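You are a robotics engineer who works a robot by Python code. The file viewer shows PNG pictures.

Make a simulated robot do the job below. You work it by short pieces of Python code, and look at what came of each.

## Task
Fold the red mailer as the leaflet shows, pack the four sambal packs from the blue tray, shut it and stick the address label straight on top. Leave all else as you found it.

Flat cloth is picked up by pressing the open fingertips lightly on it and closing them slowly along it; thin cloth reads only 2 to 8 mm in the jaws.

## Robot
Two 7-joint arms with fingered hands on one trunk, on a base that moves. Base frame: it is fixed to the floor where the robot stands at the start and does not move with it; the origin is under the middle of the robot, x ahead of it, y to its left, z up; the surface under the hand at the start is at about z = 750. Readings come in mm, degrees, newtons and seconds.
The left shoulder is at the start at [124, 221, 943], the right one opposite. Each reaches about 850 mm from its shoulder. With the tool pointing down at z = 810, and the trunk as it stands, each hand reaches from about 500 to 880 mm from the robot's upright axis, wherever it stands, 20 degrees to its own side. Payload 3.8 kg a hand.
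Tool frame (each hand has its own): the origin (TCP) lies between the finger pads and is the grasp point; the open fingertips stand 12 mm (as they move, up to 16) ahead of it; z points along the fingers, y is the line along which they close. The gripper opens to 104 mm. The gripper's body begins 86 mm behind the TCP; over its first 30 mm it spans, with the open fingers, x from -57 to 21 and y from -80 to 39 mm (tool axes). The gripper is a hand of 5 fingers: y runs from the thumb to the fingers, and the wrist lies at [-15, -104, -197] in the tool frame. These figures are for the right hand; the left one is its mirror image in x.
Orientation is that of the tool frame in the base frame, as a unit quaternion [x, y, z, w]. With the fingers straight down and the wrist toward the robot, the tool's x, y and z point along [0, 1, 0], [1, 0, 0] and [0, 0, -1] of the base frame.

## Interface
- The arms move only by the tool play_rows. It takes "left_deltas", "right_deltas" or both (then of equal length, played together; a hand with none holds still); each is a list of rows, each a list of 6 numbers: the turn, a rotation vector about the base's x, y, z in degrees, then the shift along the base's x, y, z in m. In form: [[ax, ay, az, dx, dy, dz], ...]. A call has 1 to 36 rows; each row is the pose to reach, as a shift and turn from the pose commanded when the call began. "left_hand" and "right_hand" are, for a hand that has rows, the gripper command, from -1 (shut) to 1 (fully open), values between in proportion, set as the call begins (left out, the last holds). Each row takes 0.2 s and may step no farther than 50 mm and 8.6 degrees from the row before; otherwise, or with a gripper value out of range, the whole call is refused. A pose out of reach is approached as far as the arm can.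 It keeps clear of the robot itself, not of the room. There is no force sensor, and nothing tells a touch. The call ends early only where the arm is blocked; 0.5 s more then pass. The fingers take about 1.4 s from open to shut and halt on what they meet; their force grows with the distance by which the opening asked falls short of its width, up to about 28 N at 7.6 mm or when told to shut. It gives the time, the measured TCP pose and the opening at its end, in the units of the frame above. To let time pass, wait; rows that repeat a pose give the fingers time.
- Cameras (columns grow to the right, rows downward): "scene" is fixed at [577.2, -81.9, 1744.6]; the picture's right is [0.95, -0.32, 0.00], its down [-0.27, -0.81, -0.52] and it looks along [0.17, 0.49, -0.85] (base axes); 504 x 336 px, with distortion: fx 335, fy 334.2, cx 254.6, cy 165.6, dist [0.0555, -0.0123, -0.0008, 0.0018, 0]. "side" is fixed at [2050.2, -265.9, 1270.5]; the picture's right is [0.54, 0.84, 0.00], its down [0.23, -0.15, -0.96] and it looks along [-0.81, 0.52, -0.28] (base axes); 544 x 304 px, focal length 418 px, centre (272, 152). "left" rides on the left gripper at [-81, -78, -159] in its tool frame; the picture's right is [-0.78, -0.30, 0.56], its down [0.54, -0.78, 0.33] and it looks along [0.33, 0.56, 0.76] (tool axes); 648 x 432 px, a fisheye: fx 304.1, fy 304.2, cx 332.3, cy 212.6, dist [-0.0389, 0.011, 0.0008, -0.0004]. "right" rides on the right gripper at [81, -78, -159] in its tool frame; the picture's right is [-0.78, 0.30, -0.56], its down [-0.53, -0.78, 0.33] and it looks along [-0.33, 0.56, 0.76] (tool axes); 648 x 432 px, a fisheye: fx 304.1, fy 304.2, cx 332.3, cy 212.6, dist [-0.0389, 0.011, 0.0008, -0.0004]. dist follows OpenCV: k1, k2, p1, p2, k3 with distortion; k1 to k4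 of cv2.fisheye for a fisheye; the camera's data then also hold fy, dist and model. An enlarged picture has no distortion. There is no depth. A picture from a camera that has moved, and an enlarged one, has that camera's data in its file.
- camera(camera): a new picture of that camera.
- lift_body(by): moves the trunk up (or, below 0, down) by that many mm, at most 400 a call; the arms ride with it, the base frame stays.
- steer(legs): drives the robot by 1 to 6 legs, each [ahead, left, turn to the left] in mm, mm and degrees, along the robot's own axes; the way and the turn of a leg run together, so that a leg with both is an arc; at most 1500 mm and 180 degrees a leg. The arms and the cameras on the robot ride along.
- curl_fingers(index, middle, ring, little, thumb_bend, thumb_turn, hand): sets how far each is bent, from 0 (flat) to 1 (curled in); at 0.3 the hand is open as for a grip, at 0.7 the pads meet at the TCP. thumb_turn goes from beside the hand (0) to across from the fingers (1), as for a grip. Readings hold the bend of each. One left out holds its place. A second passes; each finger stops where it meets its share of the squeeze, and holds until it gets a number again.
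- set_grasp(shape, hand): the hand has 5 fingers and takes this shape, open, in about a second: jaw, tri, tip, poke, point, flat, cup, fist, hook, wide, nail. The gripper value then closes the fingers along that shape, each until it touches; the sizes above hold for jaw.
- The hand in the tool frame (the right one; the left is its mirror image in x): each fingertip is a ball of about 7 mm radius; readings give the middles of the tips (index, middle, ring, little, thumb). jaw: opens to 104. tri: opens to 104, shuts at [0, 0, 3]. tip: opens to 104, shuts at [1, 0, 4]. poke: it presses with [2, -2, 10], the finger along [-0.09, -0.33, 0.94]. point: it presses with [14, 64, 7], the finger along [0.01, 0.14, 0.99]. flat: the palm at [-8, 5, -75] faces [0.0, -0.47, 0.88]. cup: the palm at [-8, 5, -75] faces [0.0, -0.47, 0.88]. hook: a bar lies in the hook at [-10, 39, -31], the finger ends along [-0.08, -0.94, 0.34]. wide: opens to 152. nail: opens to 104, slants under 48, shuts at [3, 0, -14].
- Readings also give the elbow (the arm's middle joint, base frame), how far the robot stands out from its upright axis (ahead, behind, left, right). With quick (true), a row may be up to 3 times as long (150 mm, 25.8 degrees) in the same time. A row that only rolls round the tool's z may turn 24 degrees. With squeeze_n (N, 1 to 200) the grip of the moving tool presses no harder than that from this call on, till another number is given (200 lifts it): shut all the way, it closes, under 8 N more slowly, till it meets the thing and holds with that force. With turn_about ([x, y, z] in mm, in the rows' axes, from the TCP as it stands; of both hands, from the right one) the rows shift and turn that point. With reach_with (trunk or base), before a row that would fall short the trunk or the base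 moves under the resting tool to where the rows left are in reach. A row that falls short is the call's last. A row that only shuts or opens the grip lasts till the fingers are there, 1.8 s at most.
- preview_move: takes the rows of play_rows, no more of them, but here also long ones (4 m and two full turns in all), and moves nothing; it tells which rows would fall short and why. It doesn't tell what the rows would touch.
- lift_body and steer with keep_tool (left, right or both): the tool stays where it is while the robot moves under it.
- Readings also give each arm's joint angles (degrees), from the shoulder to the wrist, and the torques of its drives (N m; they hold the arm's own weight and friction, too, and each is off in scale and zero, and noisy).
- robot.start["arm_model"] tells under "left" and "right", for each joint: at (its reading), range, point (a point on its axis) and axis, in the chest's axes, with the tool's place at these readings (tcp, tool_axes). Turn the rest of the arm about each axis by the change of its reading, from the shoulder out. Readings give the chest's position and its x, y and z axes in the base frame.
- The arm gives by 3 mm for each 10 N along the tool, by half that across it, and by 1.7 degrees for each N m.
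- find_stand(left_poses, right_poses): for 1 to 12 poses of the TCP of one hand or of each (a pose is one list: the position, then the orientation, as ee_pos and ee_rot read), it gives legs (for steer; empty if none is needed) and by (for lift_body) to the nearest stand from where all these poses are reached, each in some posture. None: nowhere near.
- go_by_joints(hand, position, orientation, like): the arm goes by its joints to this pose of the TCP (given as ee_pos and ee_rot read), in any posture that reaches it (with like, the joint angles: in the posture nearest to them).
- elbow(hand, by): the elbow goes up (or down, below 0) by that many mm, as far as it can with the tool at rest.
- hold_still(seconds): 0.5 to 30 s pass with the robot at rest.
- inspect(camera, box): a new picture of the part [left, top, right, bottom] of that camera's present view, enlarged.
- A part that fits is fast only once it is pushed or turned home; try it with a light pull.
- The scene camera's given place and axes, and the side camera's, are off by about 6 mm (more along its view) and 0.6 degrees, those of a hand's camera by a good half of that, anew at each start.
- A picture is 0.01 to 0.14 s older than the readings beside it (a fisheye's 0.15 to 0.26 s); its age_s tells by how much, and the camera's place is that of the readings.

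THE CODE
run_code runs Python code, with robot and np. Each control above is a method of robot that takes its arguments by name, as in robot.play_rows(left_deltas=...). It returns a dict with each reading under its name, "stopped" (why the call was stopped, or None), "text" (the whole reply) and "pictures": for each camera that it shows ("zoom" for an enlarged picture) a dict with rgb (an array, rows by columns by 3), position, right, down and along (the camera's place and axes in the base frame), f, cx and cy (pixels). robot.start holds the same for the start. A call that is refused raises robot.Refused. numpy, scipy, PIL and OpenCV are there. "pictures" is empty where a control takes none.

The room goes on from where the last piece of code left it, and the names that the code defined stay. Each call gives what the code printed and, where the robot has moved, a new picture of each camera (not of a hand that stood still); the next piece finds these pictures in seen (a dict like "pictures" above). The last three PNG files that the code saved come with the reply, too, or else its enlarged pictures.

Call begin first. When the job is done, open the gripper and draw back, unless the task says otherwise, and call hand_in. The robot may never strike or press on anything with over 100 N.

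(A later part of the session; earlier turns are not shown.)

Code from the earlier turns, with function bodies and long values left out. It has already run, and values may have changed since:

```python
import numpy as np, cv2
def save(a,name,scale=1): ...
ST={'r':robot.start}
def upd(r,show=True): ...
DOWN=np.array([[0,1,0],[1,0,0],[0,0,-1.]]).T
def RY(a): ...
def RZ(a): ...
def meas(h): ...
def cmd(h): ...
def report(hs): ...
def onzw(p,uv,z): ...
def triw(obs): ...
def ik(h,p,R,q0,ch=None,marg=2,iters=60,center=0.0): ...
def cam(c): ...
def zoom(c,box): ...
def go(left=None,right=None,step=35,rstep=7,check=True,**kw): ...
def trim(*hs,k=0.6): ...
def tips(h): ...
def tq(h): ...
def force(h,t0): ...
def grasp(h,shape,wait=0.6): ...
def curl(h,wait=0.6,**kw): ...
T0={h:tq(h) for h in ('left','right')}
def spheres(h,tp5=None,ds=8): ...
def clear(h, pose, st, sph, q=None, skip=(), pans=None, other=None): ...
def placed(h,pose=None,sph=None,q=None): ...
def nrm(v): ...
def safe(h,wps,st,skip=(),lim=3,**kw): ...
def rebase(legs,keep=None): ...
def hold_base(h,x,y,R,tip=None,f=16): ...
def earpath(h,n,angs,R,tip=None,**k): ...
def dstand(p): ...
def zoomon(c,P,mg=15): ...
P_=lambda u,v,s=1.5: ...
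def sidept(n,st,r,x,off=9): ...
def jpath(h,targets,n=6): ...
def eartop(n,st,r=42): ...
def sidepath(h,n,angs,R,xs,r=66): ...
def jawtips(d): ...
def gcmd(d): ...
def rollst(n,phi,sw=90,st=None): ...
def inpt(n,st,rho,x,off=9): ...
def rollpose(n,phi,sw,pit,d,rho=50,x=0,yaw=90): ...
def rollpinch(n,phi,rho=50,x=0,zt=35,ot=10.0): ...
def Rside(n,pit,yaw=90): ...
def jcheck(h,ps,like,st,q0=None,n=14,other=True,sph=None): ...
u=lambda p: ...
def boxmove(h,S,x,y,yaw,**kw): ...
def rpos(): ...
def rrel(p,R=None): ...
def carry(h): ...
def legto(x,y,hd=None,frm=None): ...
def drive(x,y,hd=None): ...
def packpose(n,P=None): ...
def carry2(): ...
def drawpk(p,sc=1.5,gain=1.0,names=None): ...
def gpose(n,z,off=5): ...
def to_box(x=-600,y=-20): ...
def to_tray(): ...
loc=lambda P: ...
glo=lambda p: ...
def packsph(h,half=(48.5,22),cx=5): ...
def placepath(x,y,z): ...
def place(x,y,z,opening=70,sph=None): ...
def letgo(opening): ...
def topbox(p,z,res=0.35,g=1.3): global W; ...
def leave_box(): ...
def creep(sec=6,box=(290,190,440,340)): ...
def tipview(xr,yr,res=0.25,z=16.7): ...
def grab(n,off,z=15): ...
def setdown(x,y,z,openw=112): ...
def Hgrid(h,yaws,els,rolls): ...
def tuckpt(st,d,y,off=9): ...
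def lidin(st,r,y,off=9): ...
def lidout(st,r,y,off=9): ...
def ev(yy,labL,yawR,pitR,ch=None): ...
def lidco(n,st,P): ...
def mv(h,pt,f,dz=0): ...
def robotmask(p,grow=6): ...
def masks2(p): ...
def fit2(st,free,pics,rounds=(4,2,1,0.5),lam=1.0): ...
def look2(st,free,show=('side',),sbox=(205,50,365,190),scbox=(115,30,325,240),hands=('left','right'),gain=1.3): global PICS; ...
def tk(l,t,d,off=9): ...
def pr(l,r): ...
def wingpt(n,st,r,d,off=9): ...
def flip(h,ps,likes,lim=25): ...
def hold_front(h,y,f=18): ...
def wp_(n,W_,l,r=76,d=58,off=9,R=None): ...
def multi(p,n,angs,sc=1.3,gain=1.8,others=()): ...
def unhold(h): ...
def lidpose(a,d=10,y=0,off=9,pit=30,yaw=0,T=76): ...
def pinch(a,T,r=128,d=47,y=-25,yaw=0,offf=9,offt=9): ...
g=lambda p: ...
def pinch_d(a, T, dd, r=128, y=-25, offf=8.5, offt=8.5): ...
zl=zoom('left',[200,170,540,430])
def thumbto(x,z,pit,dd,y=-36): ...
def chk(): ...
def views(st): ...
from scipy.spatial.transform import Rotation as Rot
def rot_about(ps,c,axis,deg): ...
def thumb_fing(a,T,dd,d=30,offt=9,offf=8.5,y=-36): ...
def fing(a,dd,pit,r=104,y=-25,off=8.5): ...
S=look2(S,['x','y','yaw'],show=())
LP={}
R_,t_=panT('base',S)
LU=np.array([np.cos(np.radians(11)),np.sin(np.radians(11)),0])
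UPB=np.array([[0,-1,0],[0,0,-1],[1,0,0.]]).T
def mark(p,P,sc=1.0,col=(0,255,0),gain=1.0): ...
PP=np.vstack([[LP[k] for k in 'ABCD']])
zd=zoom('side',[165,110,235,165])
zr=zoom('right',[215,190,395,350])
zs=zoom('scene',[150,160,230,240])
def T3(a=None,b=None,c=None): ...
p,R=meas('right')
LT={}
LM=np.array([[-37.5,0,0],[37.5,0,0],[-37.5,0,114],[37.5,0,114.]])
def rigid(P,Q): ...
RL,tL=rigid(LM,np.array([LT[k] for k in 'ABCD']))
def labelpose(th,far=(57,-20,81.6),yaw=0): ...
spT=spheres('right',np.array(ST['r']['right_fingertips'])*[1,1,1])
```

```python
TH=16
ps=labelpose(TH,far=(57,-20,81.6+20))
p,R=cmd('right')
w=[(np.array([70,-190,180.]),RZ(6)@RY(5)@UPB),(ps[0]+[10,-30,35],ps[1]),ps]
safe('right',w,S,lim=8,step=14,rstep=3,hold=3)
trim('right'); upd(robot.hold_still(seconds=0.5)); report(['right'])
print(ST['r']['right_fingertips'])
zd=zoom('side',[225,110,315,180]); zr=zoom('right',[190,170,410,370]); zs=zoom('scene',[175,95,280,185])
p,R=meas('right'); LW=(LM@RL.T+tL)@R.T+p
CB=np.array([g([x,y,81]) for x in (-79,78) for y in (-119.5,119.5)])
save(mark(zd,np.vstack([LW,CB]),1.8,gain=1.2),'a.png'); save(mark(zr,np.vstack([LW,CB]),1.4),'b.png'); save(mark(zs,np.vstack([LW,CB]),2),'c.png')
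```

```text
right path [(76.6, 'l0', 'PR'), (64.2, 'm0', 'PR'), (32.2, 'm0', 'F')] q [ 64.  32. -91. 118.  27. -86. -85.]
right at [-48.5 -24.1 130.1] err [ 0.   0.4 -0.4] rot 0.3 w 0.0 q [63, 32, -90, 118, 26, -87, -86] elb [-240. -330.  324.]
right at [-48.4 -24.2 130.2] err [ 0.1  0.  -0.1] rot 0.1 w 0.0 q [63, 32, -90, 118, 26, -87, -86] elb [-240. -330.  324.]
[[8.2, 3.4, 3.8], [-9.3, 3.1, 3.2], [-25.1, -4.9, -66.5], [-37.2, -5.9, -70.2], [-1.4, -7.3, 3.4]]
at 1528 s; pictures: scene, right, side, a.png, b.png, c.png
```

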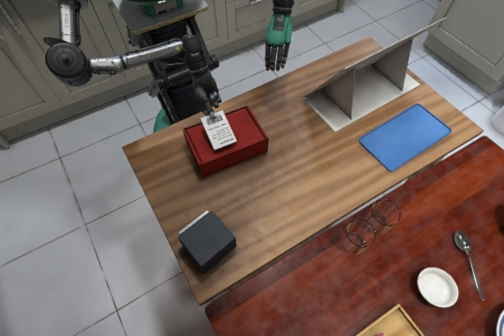

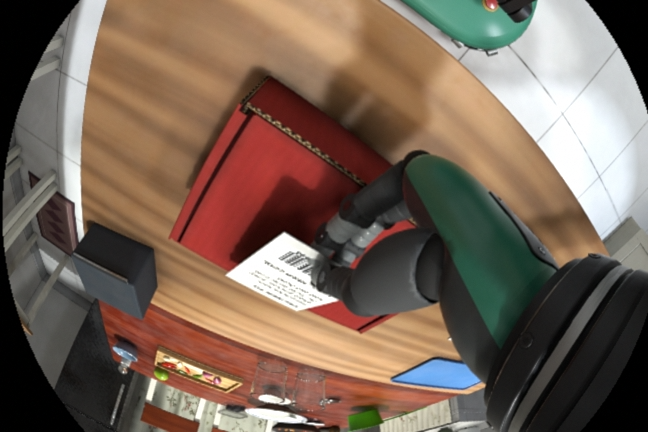

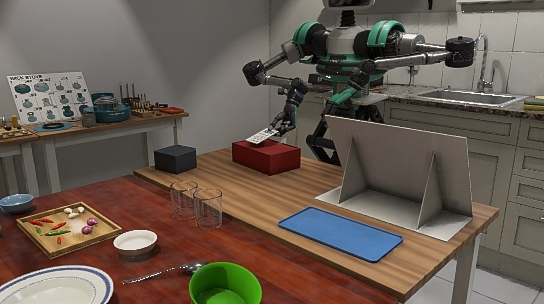

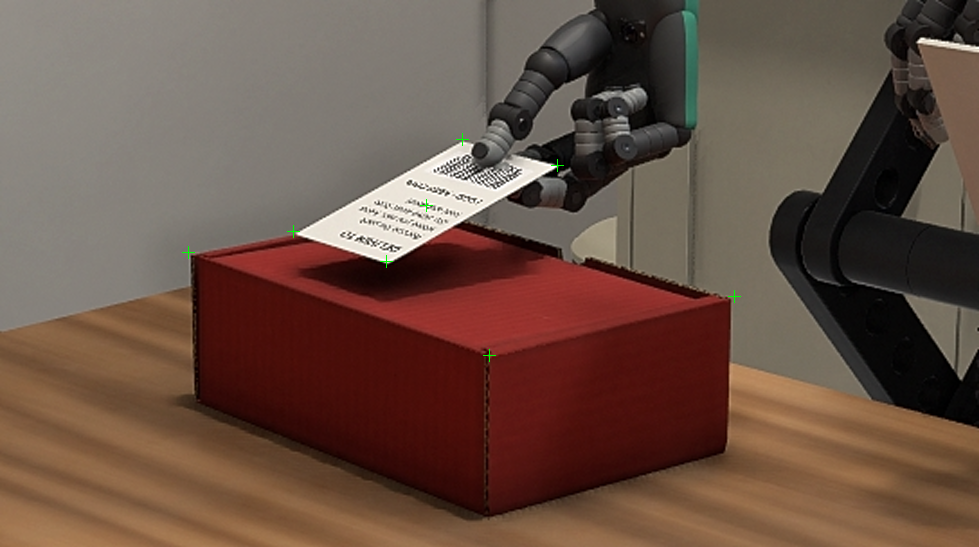

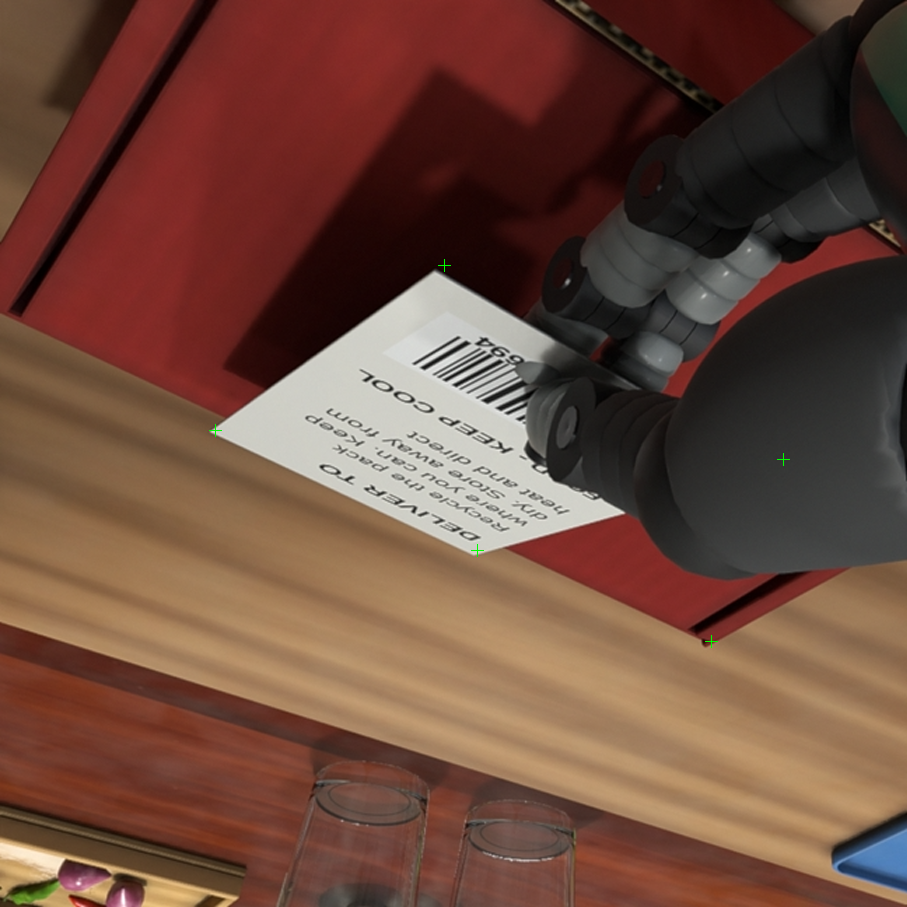

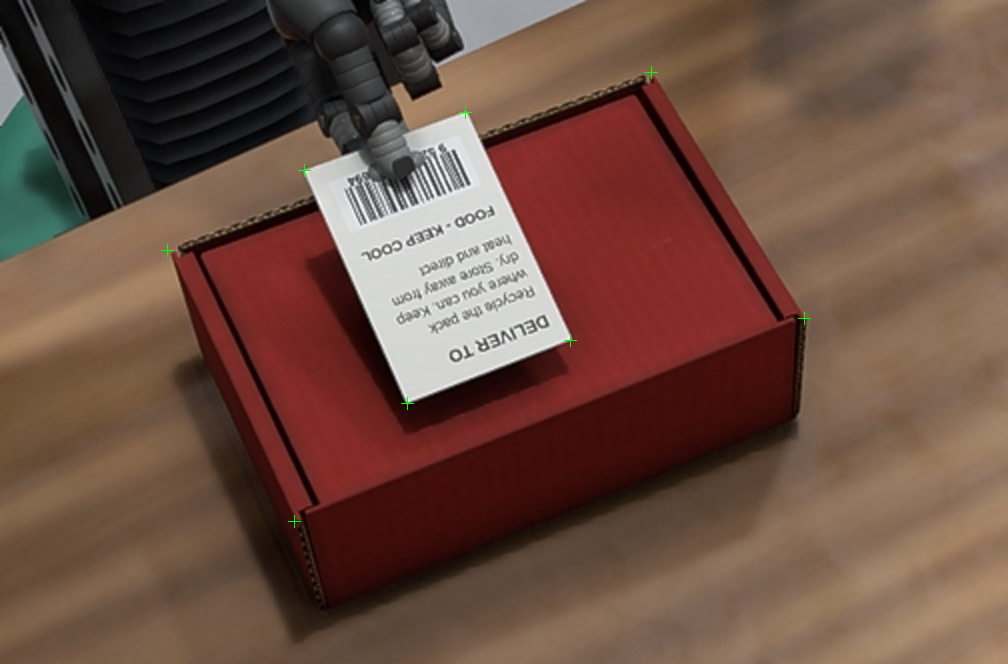

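```python
def T3(a=None,b=None,c=None,sc=(2,1.8,1.4)):
    obs=[]
    for p_,uv,s in zip((zs,zd,zr),(a,b,c),sc):
        if uv: obs.append((p_,(np.array(uv)+.5)/s-.5))
    return triw(obs)
l=lambda P:(np.array(P)-t_)@R_
ob={'A':((466,113),(556,166),None),'B':((306,170),(463,141),(435,270)),'C':((570,340),(386,262),(474,555)),'D':((408,402),(296,235),(211,432))}
LQ={}
for k,v in ob.items(): r=T3(*v); LQ[k]=l(r[0]); print(k,LQ[k].round(1),r[1], 'scene+side only',l(T3(*v[:2])[0]).round(1))
for nm,uv,z in (('BR',(318,504),82),('BL',(782,319),82),('FR',(202,254),77.7),('FL',(636,95),77.7)):
    print(nm,l(onzw(zs,(np.array(uv)+.5)/2-.5,z)).round(1))
for nm,uv,z in (('BR',(20,315),82),('BL',(695,630),82)):
    print('rightcam',nm,l(onzw(zr,(np.array(uv)+.5)/1.4-.5,z)).round(1))
grasp('left','flat',1.0)
```

```text
A [-51.7  18.2 132.2] [0.3, 0.3] scene+side only [-51.7  18.2 132.2]
B [-51.8 -56.6 132.5] [0.7, 1.1, 1.5] scene+side only [-52.7 -56.1 131.9]
C [ 57.8  17.4 101.4] [0.5, 0.9, 0.9] scene+side only [ 57.   17.2 100.4]
D [ 56.8 -57.3 100.5] [0.5, 1.8, 1.8] scene+side only [ 55.5 -57.   99. ]
BR [[  75.  -107.6   82. ]]
BL [[ 75.1 110.3  82. ]]
FR [[ -72.7 -105.9   77.7]]
FL [[-71.9 108.6  77.7]]
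rightcam BR [[  75.5 -107.8   82. ]]
rightcam BL [[ 74.9 109.7  82. ]]
left flat [[-10.5, 92.6, -20.2], [11.5, 105.6, -18.7], [31.9, 98.2, -23.9], [55.1, 72.9, -33.0], [-41.7, 56.5, -46.8]] [0.02, 0.0, 0.0, 0.03, 0.32, 0.0]
at 1530 s; pictures: scene, left, side
```

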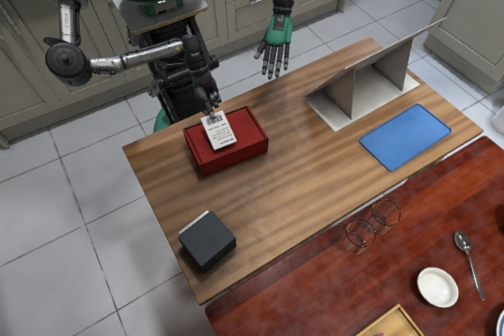

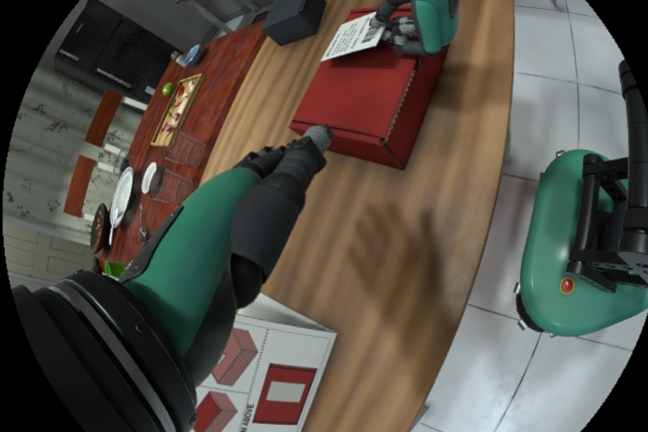

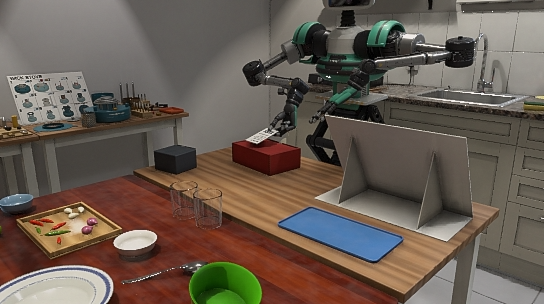

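```python
curl('left',middle=0.12,wait=0.8)
MT=np.array(ST['r']['left_fingertips'][1]); spF=spheres('left')
def pinpose(P,yaw=-88,pit=0): 
    R=R_@RZ(yaw)@RY(-pit)@DOWN; return (np.array(P)-R@MT,R)
psR=labelpose(TH); qR=ik('right',*psR,np.array(ST['r']['right_joint angles'],float))[0]
oR=placed('right',psR,spheres('right'),qR)
Jopen=np.array([[8,57.5,3],[-8,58.5,3.7],[-25,-7,-55],[-37,-8,-62],[0,-60,2.5]])
psO=(psR[0]+psR[1]@np.array([0,-55,0]),psR[1]); oO=placed('right',psO,spheres('right',Jopen),ik('right',*psO,qR)[0])
for yaw in (-75,-88,-100):
    ps=pinpose(g([47,-15,93]),yaw); q,ep,er,_=ik('left',*ps,np.array(ST['r']['left_joint angles'],float),center=0.05)
    print(yaw,ps[0].round(),q.round(),round(ep,1),clear('left',ps,S,spF,q=q,other=oR)[:5]); print('    open',[c for c in clear('left',ps,S,spF,q=q,other=oO) if c[2]=='other'])
```

```text
left [[-11.1, 94.0, -21.0], [11.3, 88.8, -5.9], [33.0, 97.8, -24.1], [54.2, 74.3, -33.0], [-41.3, 57.1, -47.3]] [0.01, 0.12, 0.01, 0.02, 0.32, 0.0]
-75 [14. 60. 87.] [ 60.  30. -69.  78.  86. -57. -44.] 0.0 [(4.5, 'm2', 'lid'), (21.3, 't1', 'other'), (22.5, 'r2', 'B'), (71.5, 't1', 'T'), (72.6, 't1', 'F')]
    open [(19.5, 't1', 'other')]
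-88 [34. 64. 87.] [ 63.  23. -67.  63.  94. -67. -65.] 0.0 [(4.5, 'm2', 'lid'), (22.8, 'r2', 'B'), (34.4, 't2', 'other'), (76.3, 't1', 'T'), (77.6, 't1', 'F')]
    open [(33.3, 't1', 'other')]
-100 [52. 64. 87.] [ 67.  13. -66.  44.  97. -76. -84.] 0.0 [(4.5, 'm2', 'lid'), (23.2, 'm2', 'B'), (46.5, 't2', 'other'), (76.9, 'r2', 'WR'), (79.4, 't0', 'WL')]
    open [(47.8, 't2', 'other')]
at 1532 s; pictures: scene, left, side
```

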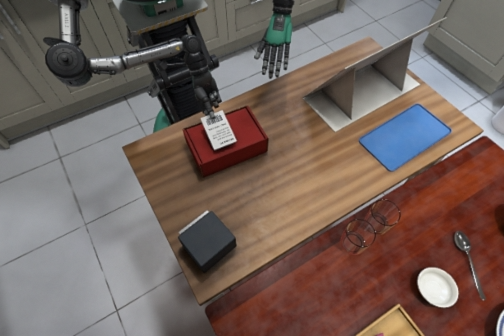

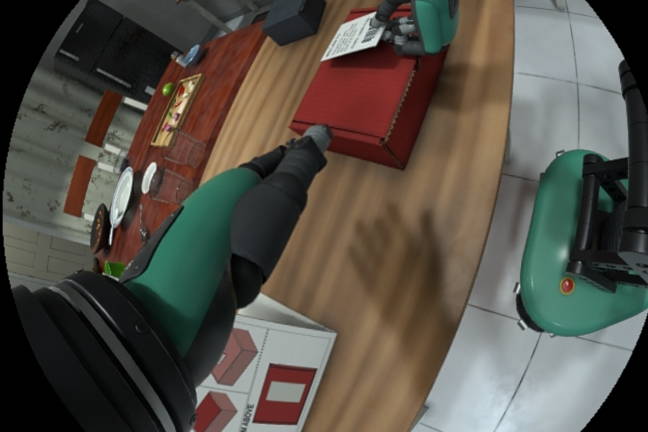

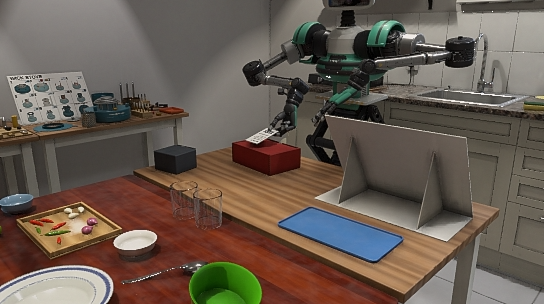

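```python
dR=cmd('right')[0]-meas('right')[0]
def lp(far_z,th=TH,fx=57,fy=-19):
    ps=labelpose(th,far=(fx,fy,far_z),yaw=0.45); return (ps[0]+dR,ps[1])
go(right=lp(86.5),step=4,hold=1)
PY=-85
safe('left',[(np.array([-40,215,190.]),RZ(-62)@DOWN),pinpose(g([47,60,150]),PY),pinpose(g([47,-15,118]),PY)],S,lim=10,step=20,hold=2)
trim('left'); upd(robot.hold_still(seconds=0.5))
def shot(extra=()):
    global zd,zr,zs,zl
    zd=zoom('side',[225,110,315,180]); zs=zoom('scene',[175,95,280,185]); zl=cam('left'); zr=cam('right')
    PP=np.vstack([[g([57,-19+s*37.5,81.6]) for s in (-1,1)],[g([-57,-19+s*37.5,78.2]) for s in (-1,1)]]+list(extra))
    save(mark(zd,PP,1.8,gain=1.2),'a.png'); save(mark(zs,PP,2),'b.png'); save(np.hstack([mark(zl,PP,2)[:600,400:1100],mark(zr,PP,2)[200:800,250:950]]),'c.png')
shot([[tips('left')[1]]]); print(l(tips('left')).round(1).tolist())
```

```text
right at [-48.4 -25.  116.9] err [ 0.1 -0.6  1.4] rot 0.3 w 0.0 q [62, 32, -91, 117, 25, -86, -86] elb [-244. -328.  323.]
left path [(111.7, 'm2', 'PL'), (61.4, 'm2', 'lid'), (29.5, 'm2', 'lid')] q [ 58.  23. -57.  70.  84. -72. -58.]
left at [ 28.9  64.5 111.7] err [-0.1  0.6 -0.4] rot 0.2 w 39.2 q [67, 28, -73, 71, 98, -63, -58] elb [-225.  359.  345.]
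[[25.1, -21.5, 133.2], [46.9, -14.5, 118.1], [69.3, -21.5, 136.4], [88.4, 3.8, 145.2], [-8.3, 12.7, 159.3]]
at 1537 s; pictures: scene, right, left, side, a.png, b.png, c.png
```

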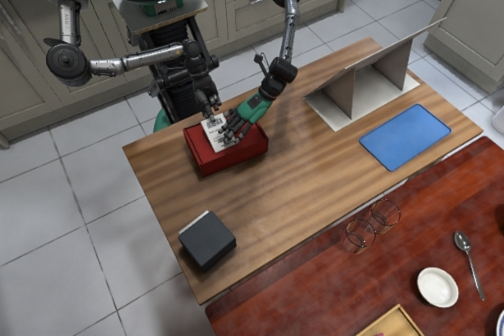

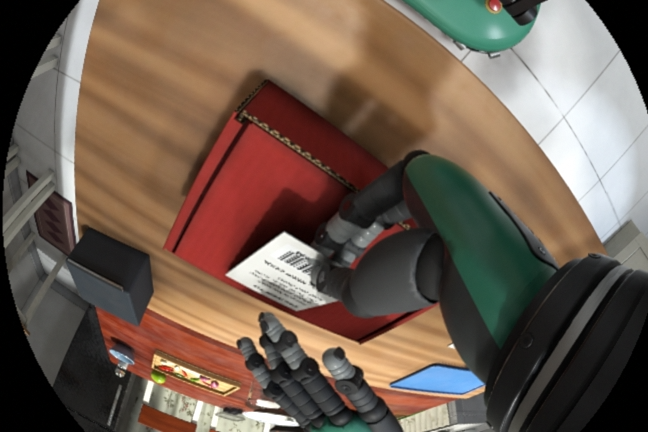

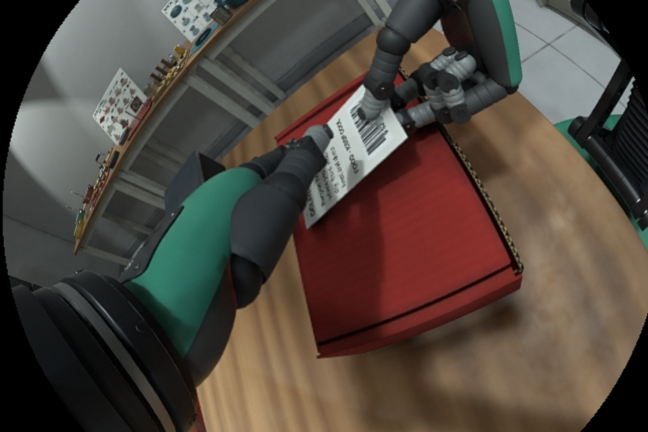

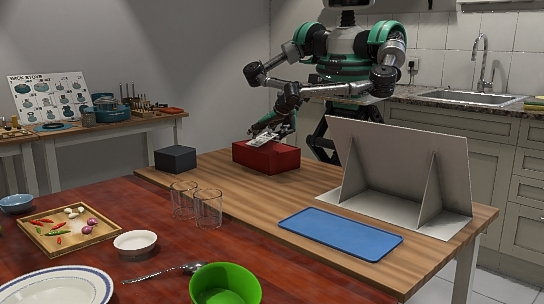

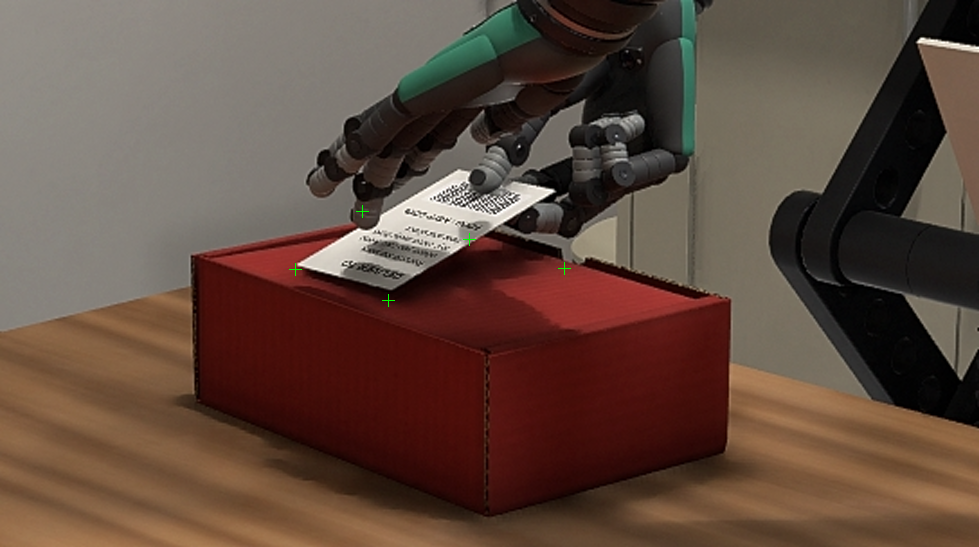

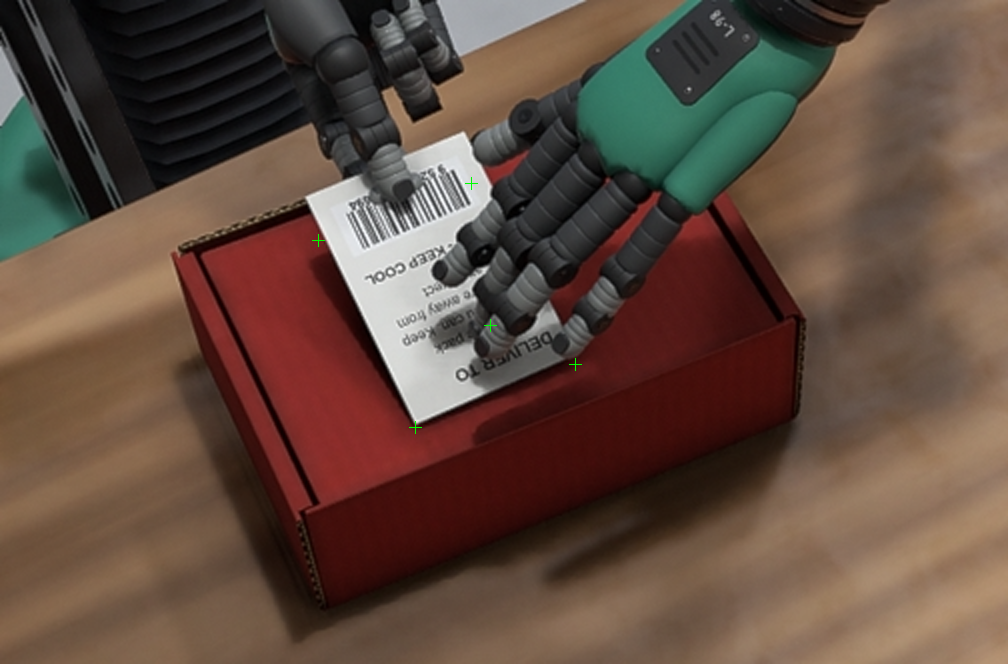

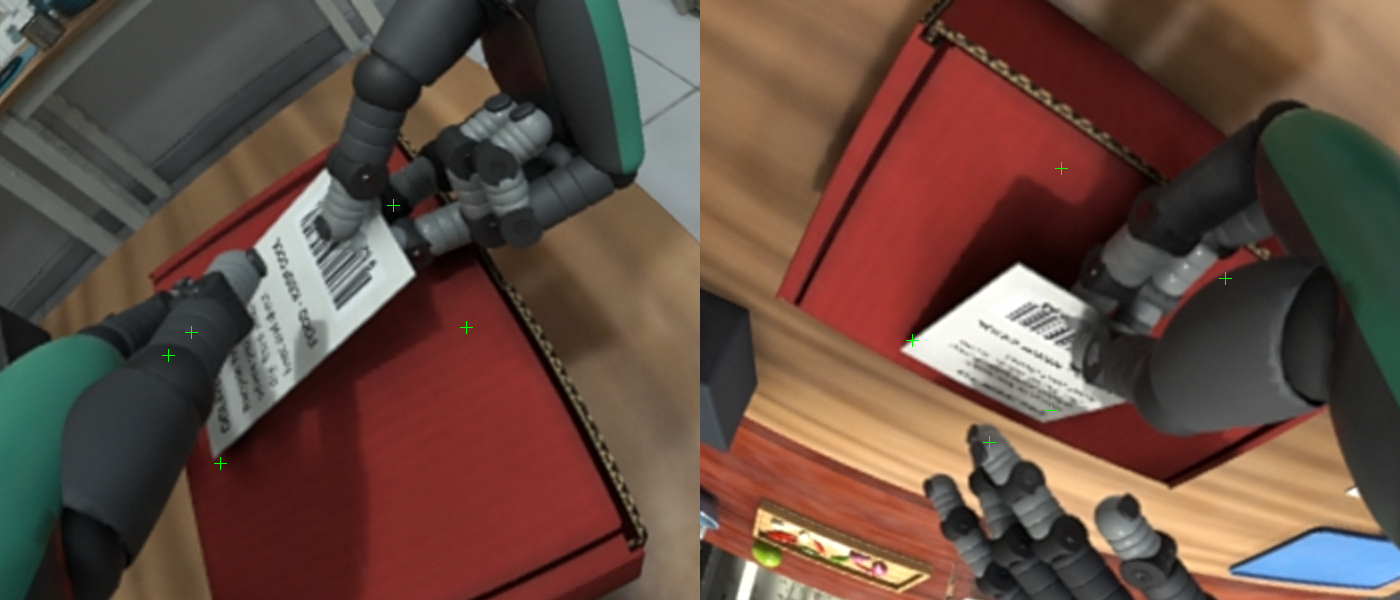

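```python
go(right=lp(80.8),step=1.5,hold=3)
shot([[tips('left')[1]]])
z2=zoom('side',[243,130,278,155]); save(np.clip(z2['rgb']*1.5,0,255).astype('uint8'),'a.png',1.8)
```

```text
right at [-50.8 -23.3 109.6] err [-2.2  1.  -0.2] rot 0.2 w 0.0 q [61, 32, -91, 116, 24, -85, -86] elb [-245. -328.  319.]
at 1539 s; pictures: scene, right, side, b.png, c.png, a.png
```

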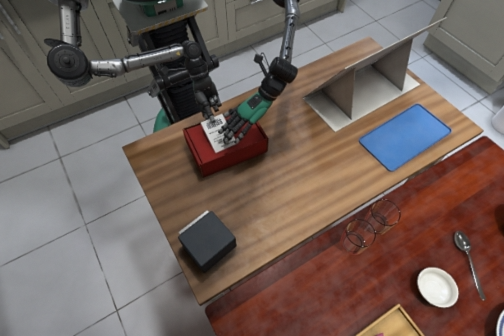

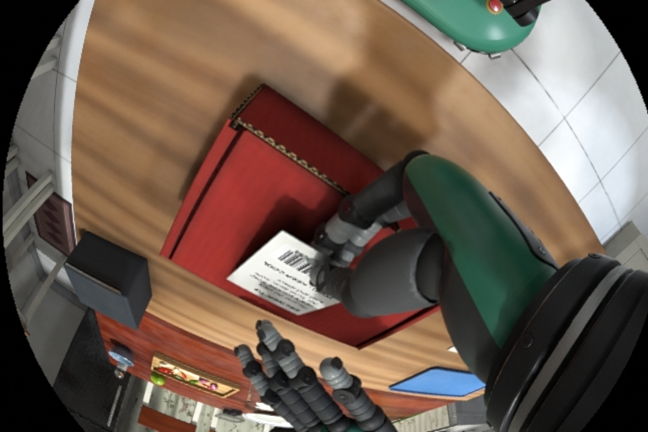

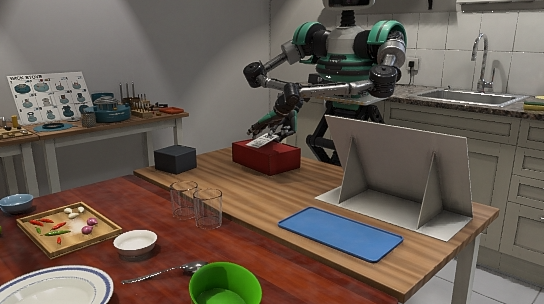

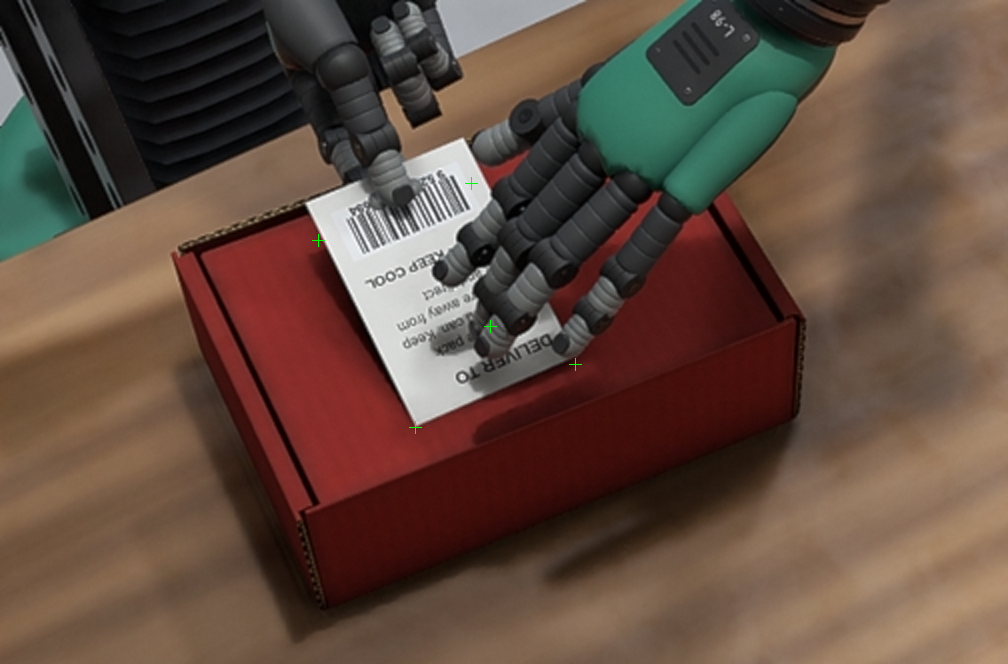

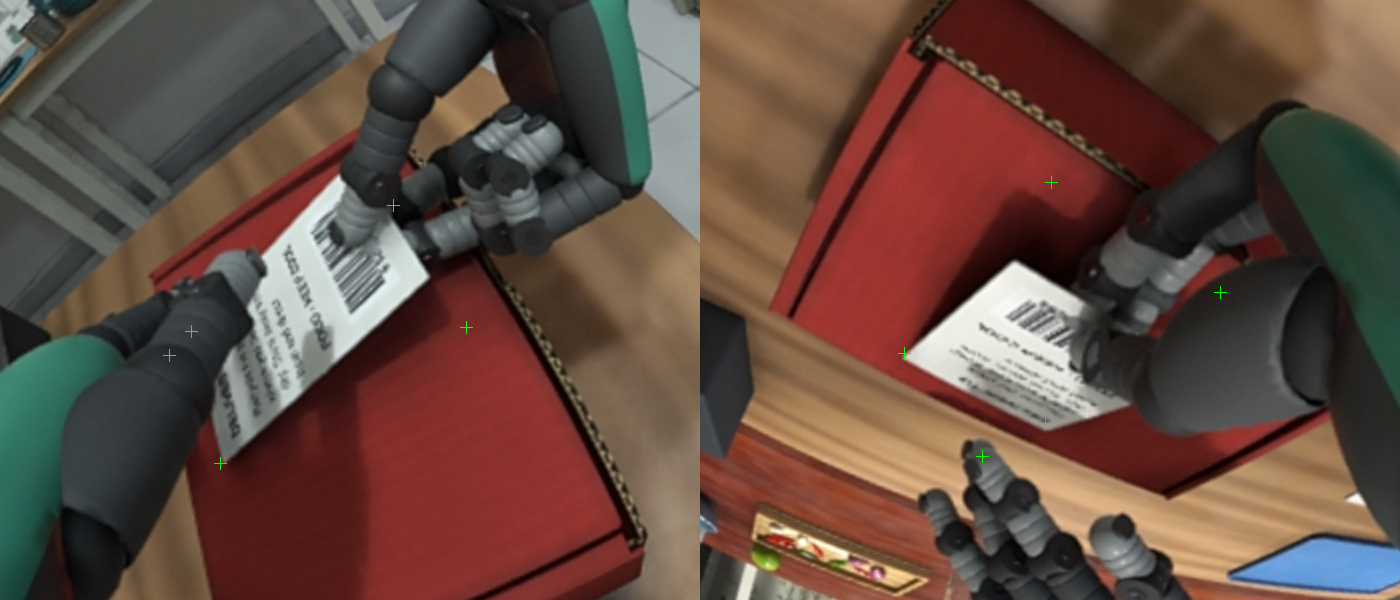

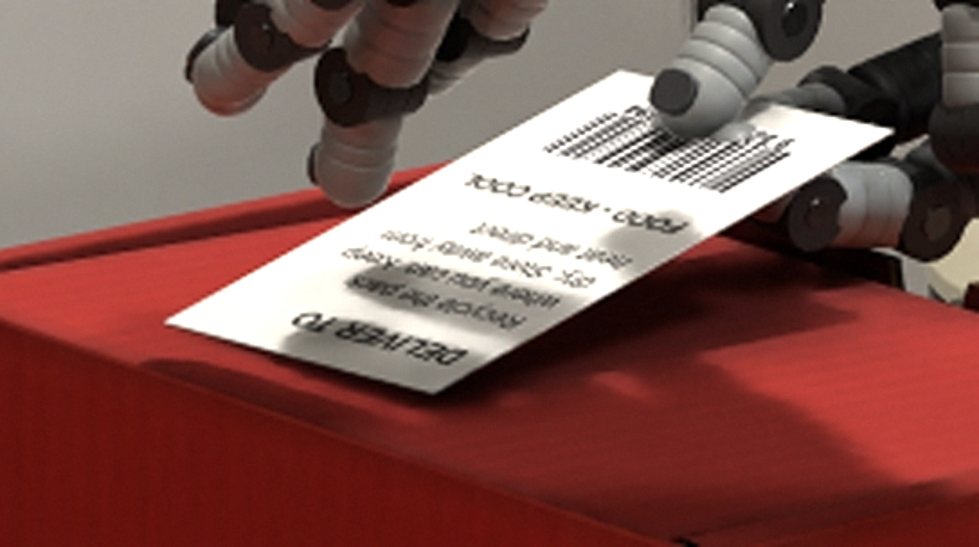

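```python
dL=cmd('left')[0]-meas('left')[0]
def pp(x,z,y=-15): ps=pinpose(g([x,y,z]),PY); return (ps[0]+dL,ps[1])
go(left=pp(48,101),step=4,hold=1,quiet=True); go(left=pp(48,98),step=1.5,hold=2,quiet=True)
T0['left']=tq('left')
for z in (96,94.5,93,91.5,90):
    go(left=pp(48,z),step=1.5,hold=2,quiet=True); f=force('left',T0['left']); print(z,l(meas('left')[0]).round(1),l(tips('left')[1]).round(1),f,ST['r']['left_bend'][1])
    if f[2]>3.5: break
shot([[tips('left')[1]]])
z2=zoom('side',[243,130,278,155]); save(np.clip(z2['rgb']*1.5,0,255).astype('uint8'),'a.png',1.8)
```

```text
96 [29.7 71.2 89.8] [ 48.7 -16.2  95.9] [-0.3  0.9  0.4] 0.12
94.5 [30.4 71.  87.8] [ 49.4 -16.4  93.9] [-0.9  1.5  1.3] 0.12
93 [31.1 72.5 87.6] [ 50.1 -15.   93.9] [-0.6  0.9  0.4] 0.12
91.5 [30.8 72.7 86.1] [ 49.8 -14.8  92.4] [-1.2  1.7  1.8] 0.12
90 [29.4 73.6 85.3] [ 47.4 -13.5  91.1] [-0.8  0.3  1.6] 0.12
at 1545 s; pictures: scene, left, side, b.png, c.png, a.png
```

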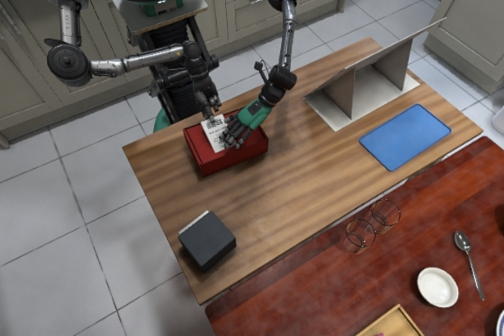

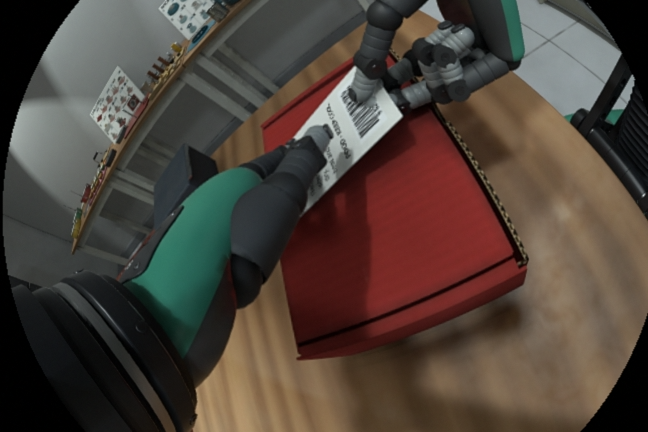

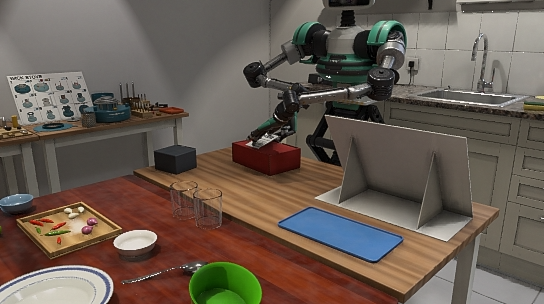

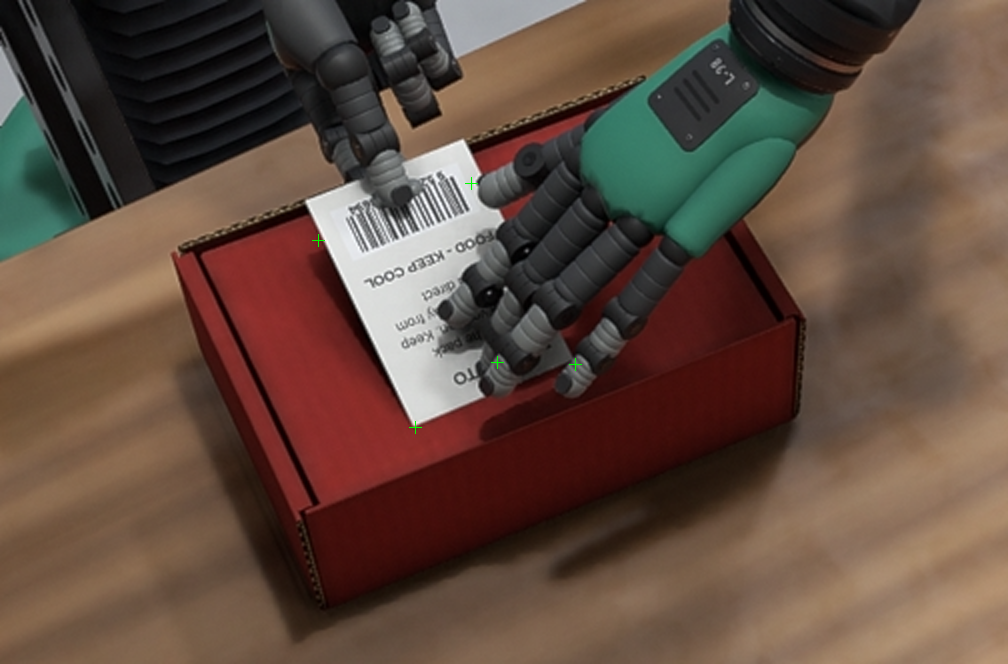

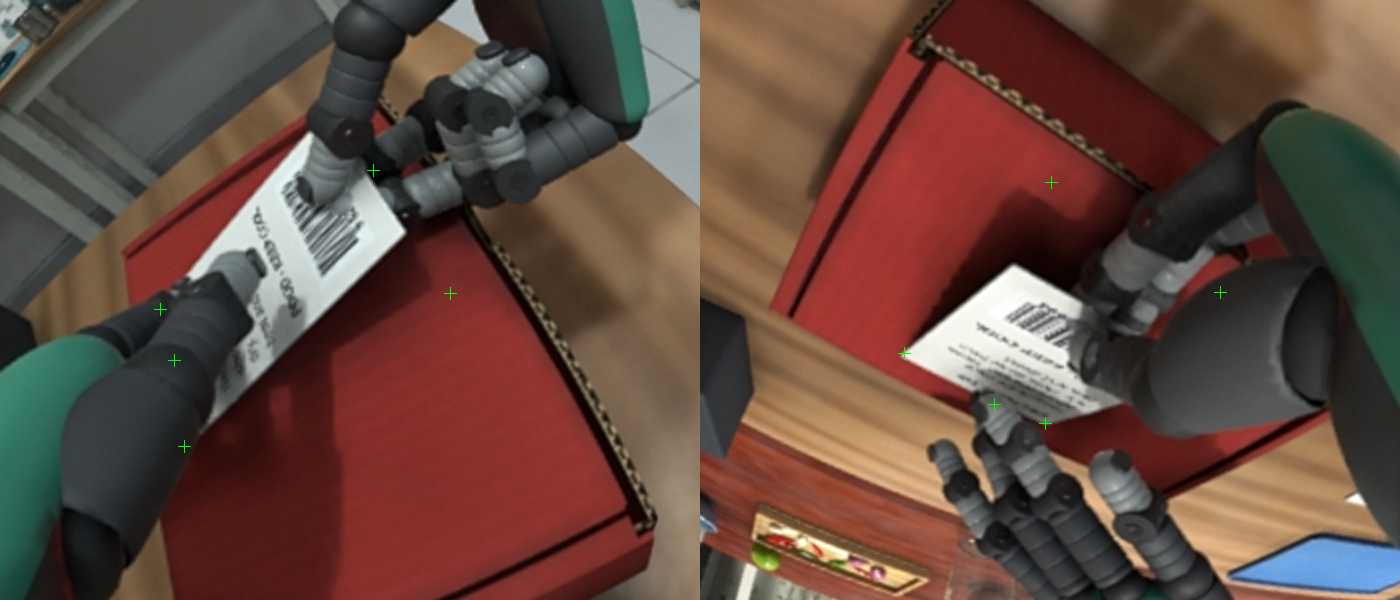

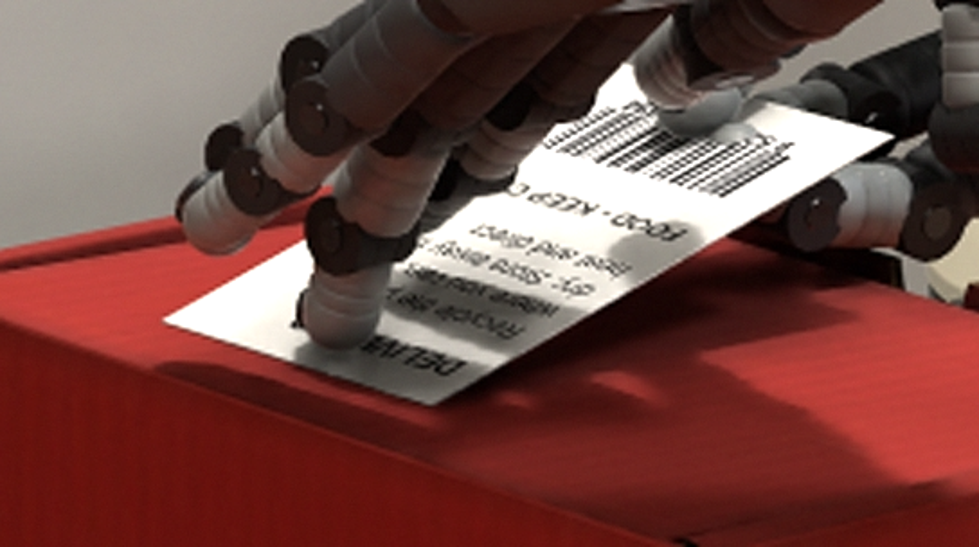

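```python
go(left=pp(48,87.8),step=1.2,hold=2,quiet=True); print(l(tips('left')[1]).round(1),force('left',T0['left']))
curl('right',thumb_bend=0.5,wait=0.6)
print(l(tips('right')).round(1)[[0,1,4]].tolist(), l(tips('left')[1]).round(1),force('left',T0['left']))
shot([[tips('left')[1]]])
z2=zoom('side',[243,125,285,155]); save(np.clip(z2['rgb']*1.5,0,255).astype('uint8'),'a.png',1.8)
```

```text
[ 48.1 -14.8  91.2] [-1.6  1.8  2.3]
right [[7.3, -0.5, 3.2], [-8.4, 5.9, 3.4], [-25.1, -4.9, -66.5], [-36.9, -5.2, -70.7], [-3.0, -35.2, 3.7]] [0.71, 0.7, 1.0, 1.0, 0.54, 1.0]
[[-42.5, -27.5, 108.7], [-44.4, -11.6, 103.2], [-29.8, -18.6, 141.4]] [ 47.8 -15.6  90.2] [ 1.8 -0.4  4.3]
at 1548 s; pictures: scene, right, side, b.png, c.png, a.png
```

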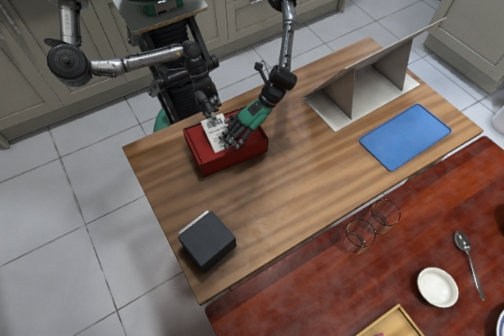

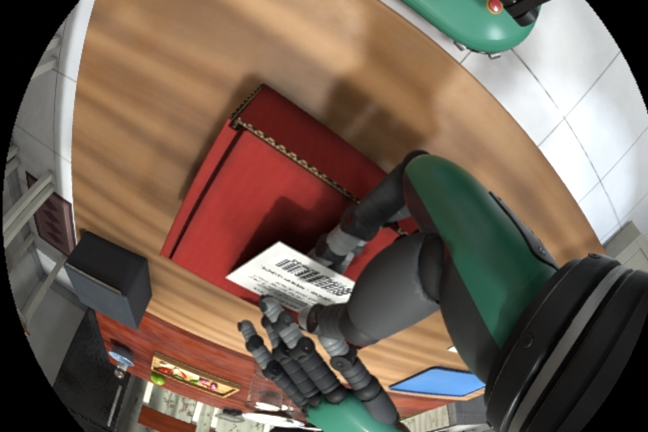

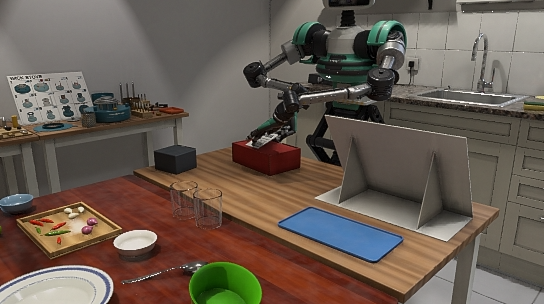

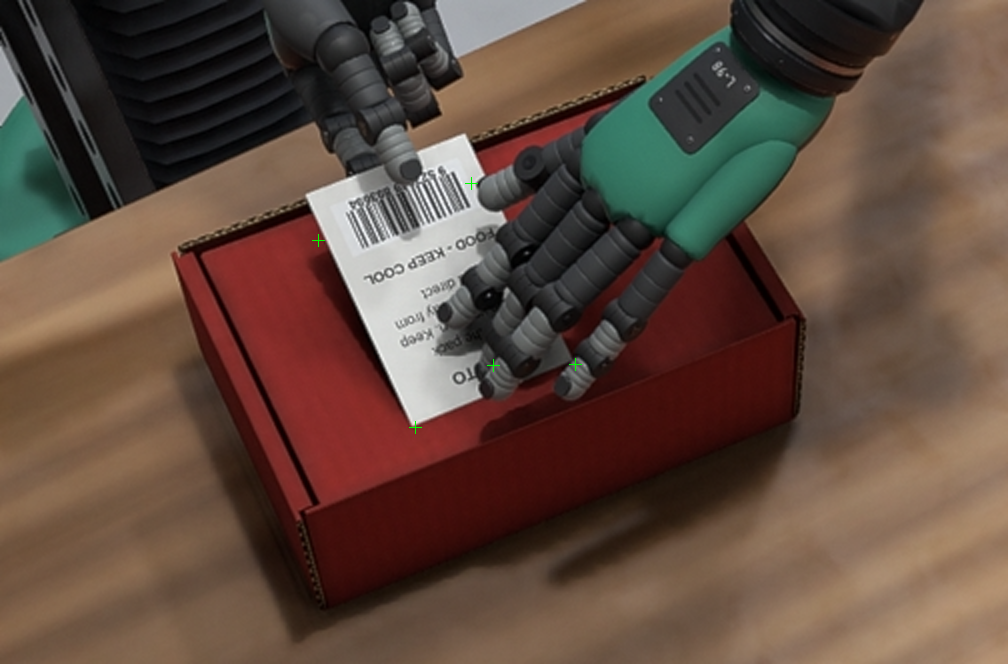

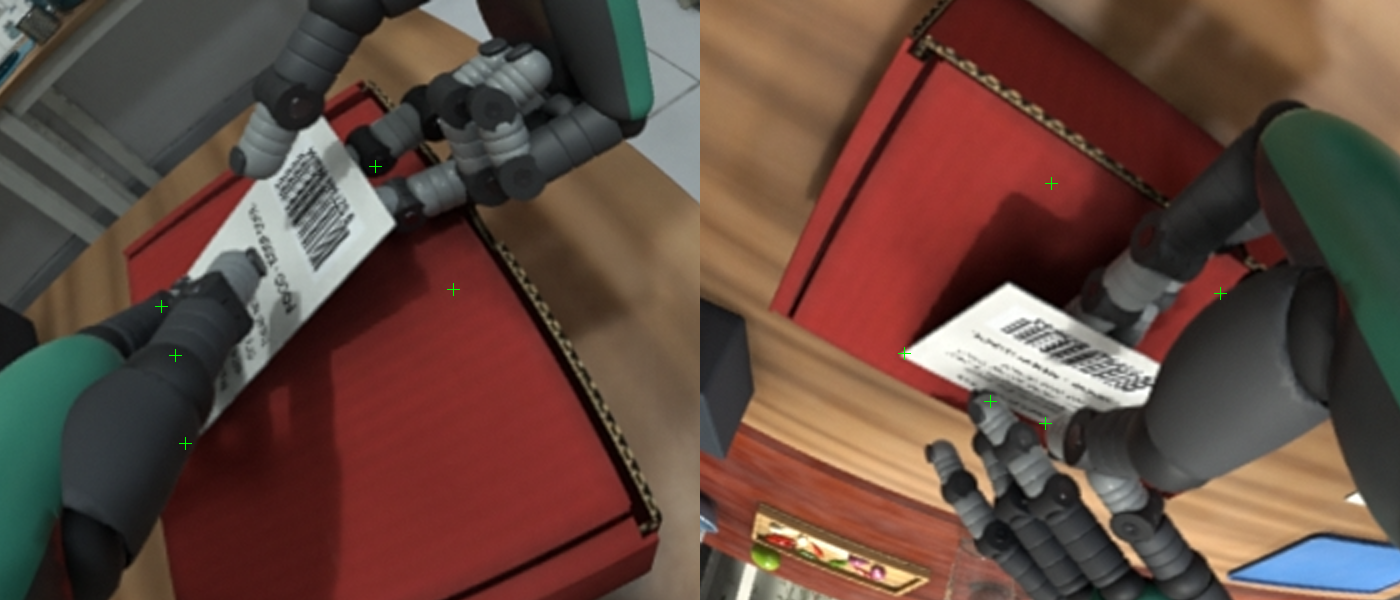

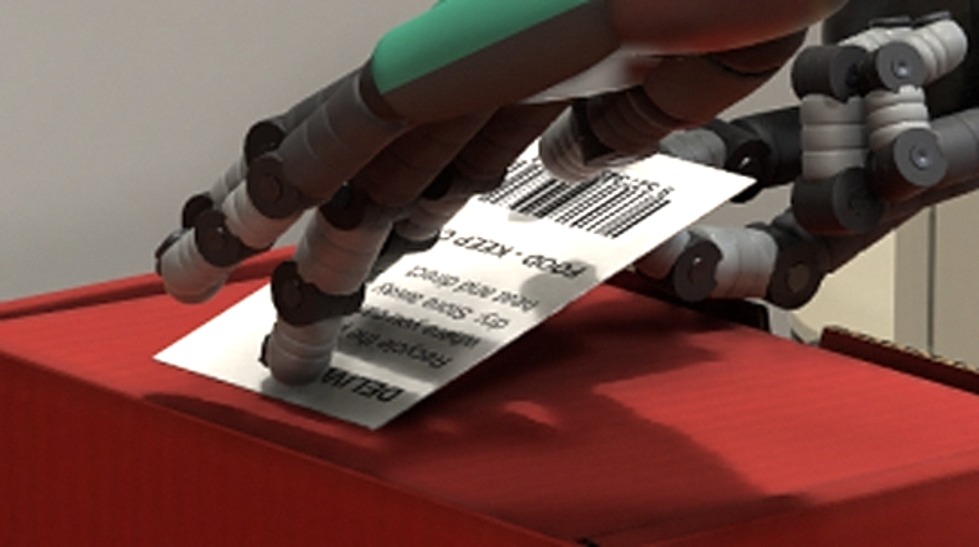

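```python
ay=R_[:,1]
ti=tips('right')[0]
ps=rot_about(cmd('right'),ti,ay,12); ps=(ps[0]+R_@[1.5,0,1.0],ps[1])
print(ik('right',*ps,np.array(ST['r']['right_joint angles'],float))[0].round())
go(right=ps,step=3,rstep=2,hold=1)
curl('right',index=0.66,middle=0.66,wait=0.5)
print(l(tips('right')).round(1)[[0,1,4]].tolist(), l(tips('left')[1]).round(1),force('left',T0['left']))
go(left=pp(48,87),step=1,hold=1,quiet=True)
curl('right',index=0.6,middle=0.6,wait=0.5)
print(l(tips('right')).round(1)[[0,1,4]].tolist(), l(tips('left')[1]).round(1),force('left',T0['left']))
print(clear('right',meas('right'),S,spheres('right'))[:4])
shot([[tips('left')[1]]])
z2=zoom('side',[243,125,290,160]); save(np.clip(z2['rgb']*1.5,0,255).astype('uint8'),'a.png',1.8)
```

```text
[ 63.  32. -86. 112.  41. -85. -93.]
right at [-48.4 -25.5 111. ] err [-1.6 -1.   0. ] rot 0.2 w 21.1 q [63, 32, -85, 113, 41, -85, -93] elb [-236. -329.  328.]
right [[5.7, 12.2, 6.2], [-10.4, 12.3, 4.5], [-25.1, -4.9, -66.5], [-36.9, -5.2, -70.7], [-3.2, -34.1, 3.1]] [0.61, 0.66, 1.0, 1.0, 0.53, 1.0]
[[-44.4, -27.1, 96.7], [-45.7, -11.1, 98.1], [-22.3, -20.2, 137.8]] [ 48.9 -16.5  88.9] [-0.6  2.1  3. ]
right [[6.8, 28.0, 6.7], [-10.7, 20.9, 5.3], [-25.1, -4.9, -66.5], [-36.9, -5.2, -70.7], [-3.2, -34.1, 3.1]] [0.52, 0.58, 1.0, 1.0, 0.51, 1.0]
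[[-51.8, -25.7, 85.5], [-48.9, -8.6, 93.0], [-21.5, -18.6, 140.3]] [ 51.4 -18.   88.6] [ 0.5 -0.2  0.9]
[(-0.5, 'i2', 'lid'), (6.0, 'm1', 'F'), (6.5, 'm1', 'T'), (73.4, 'i2', 'WR')]
at 1555 s; pictures: scene, right, left, side, b.png, c.png, a.png
```

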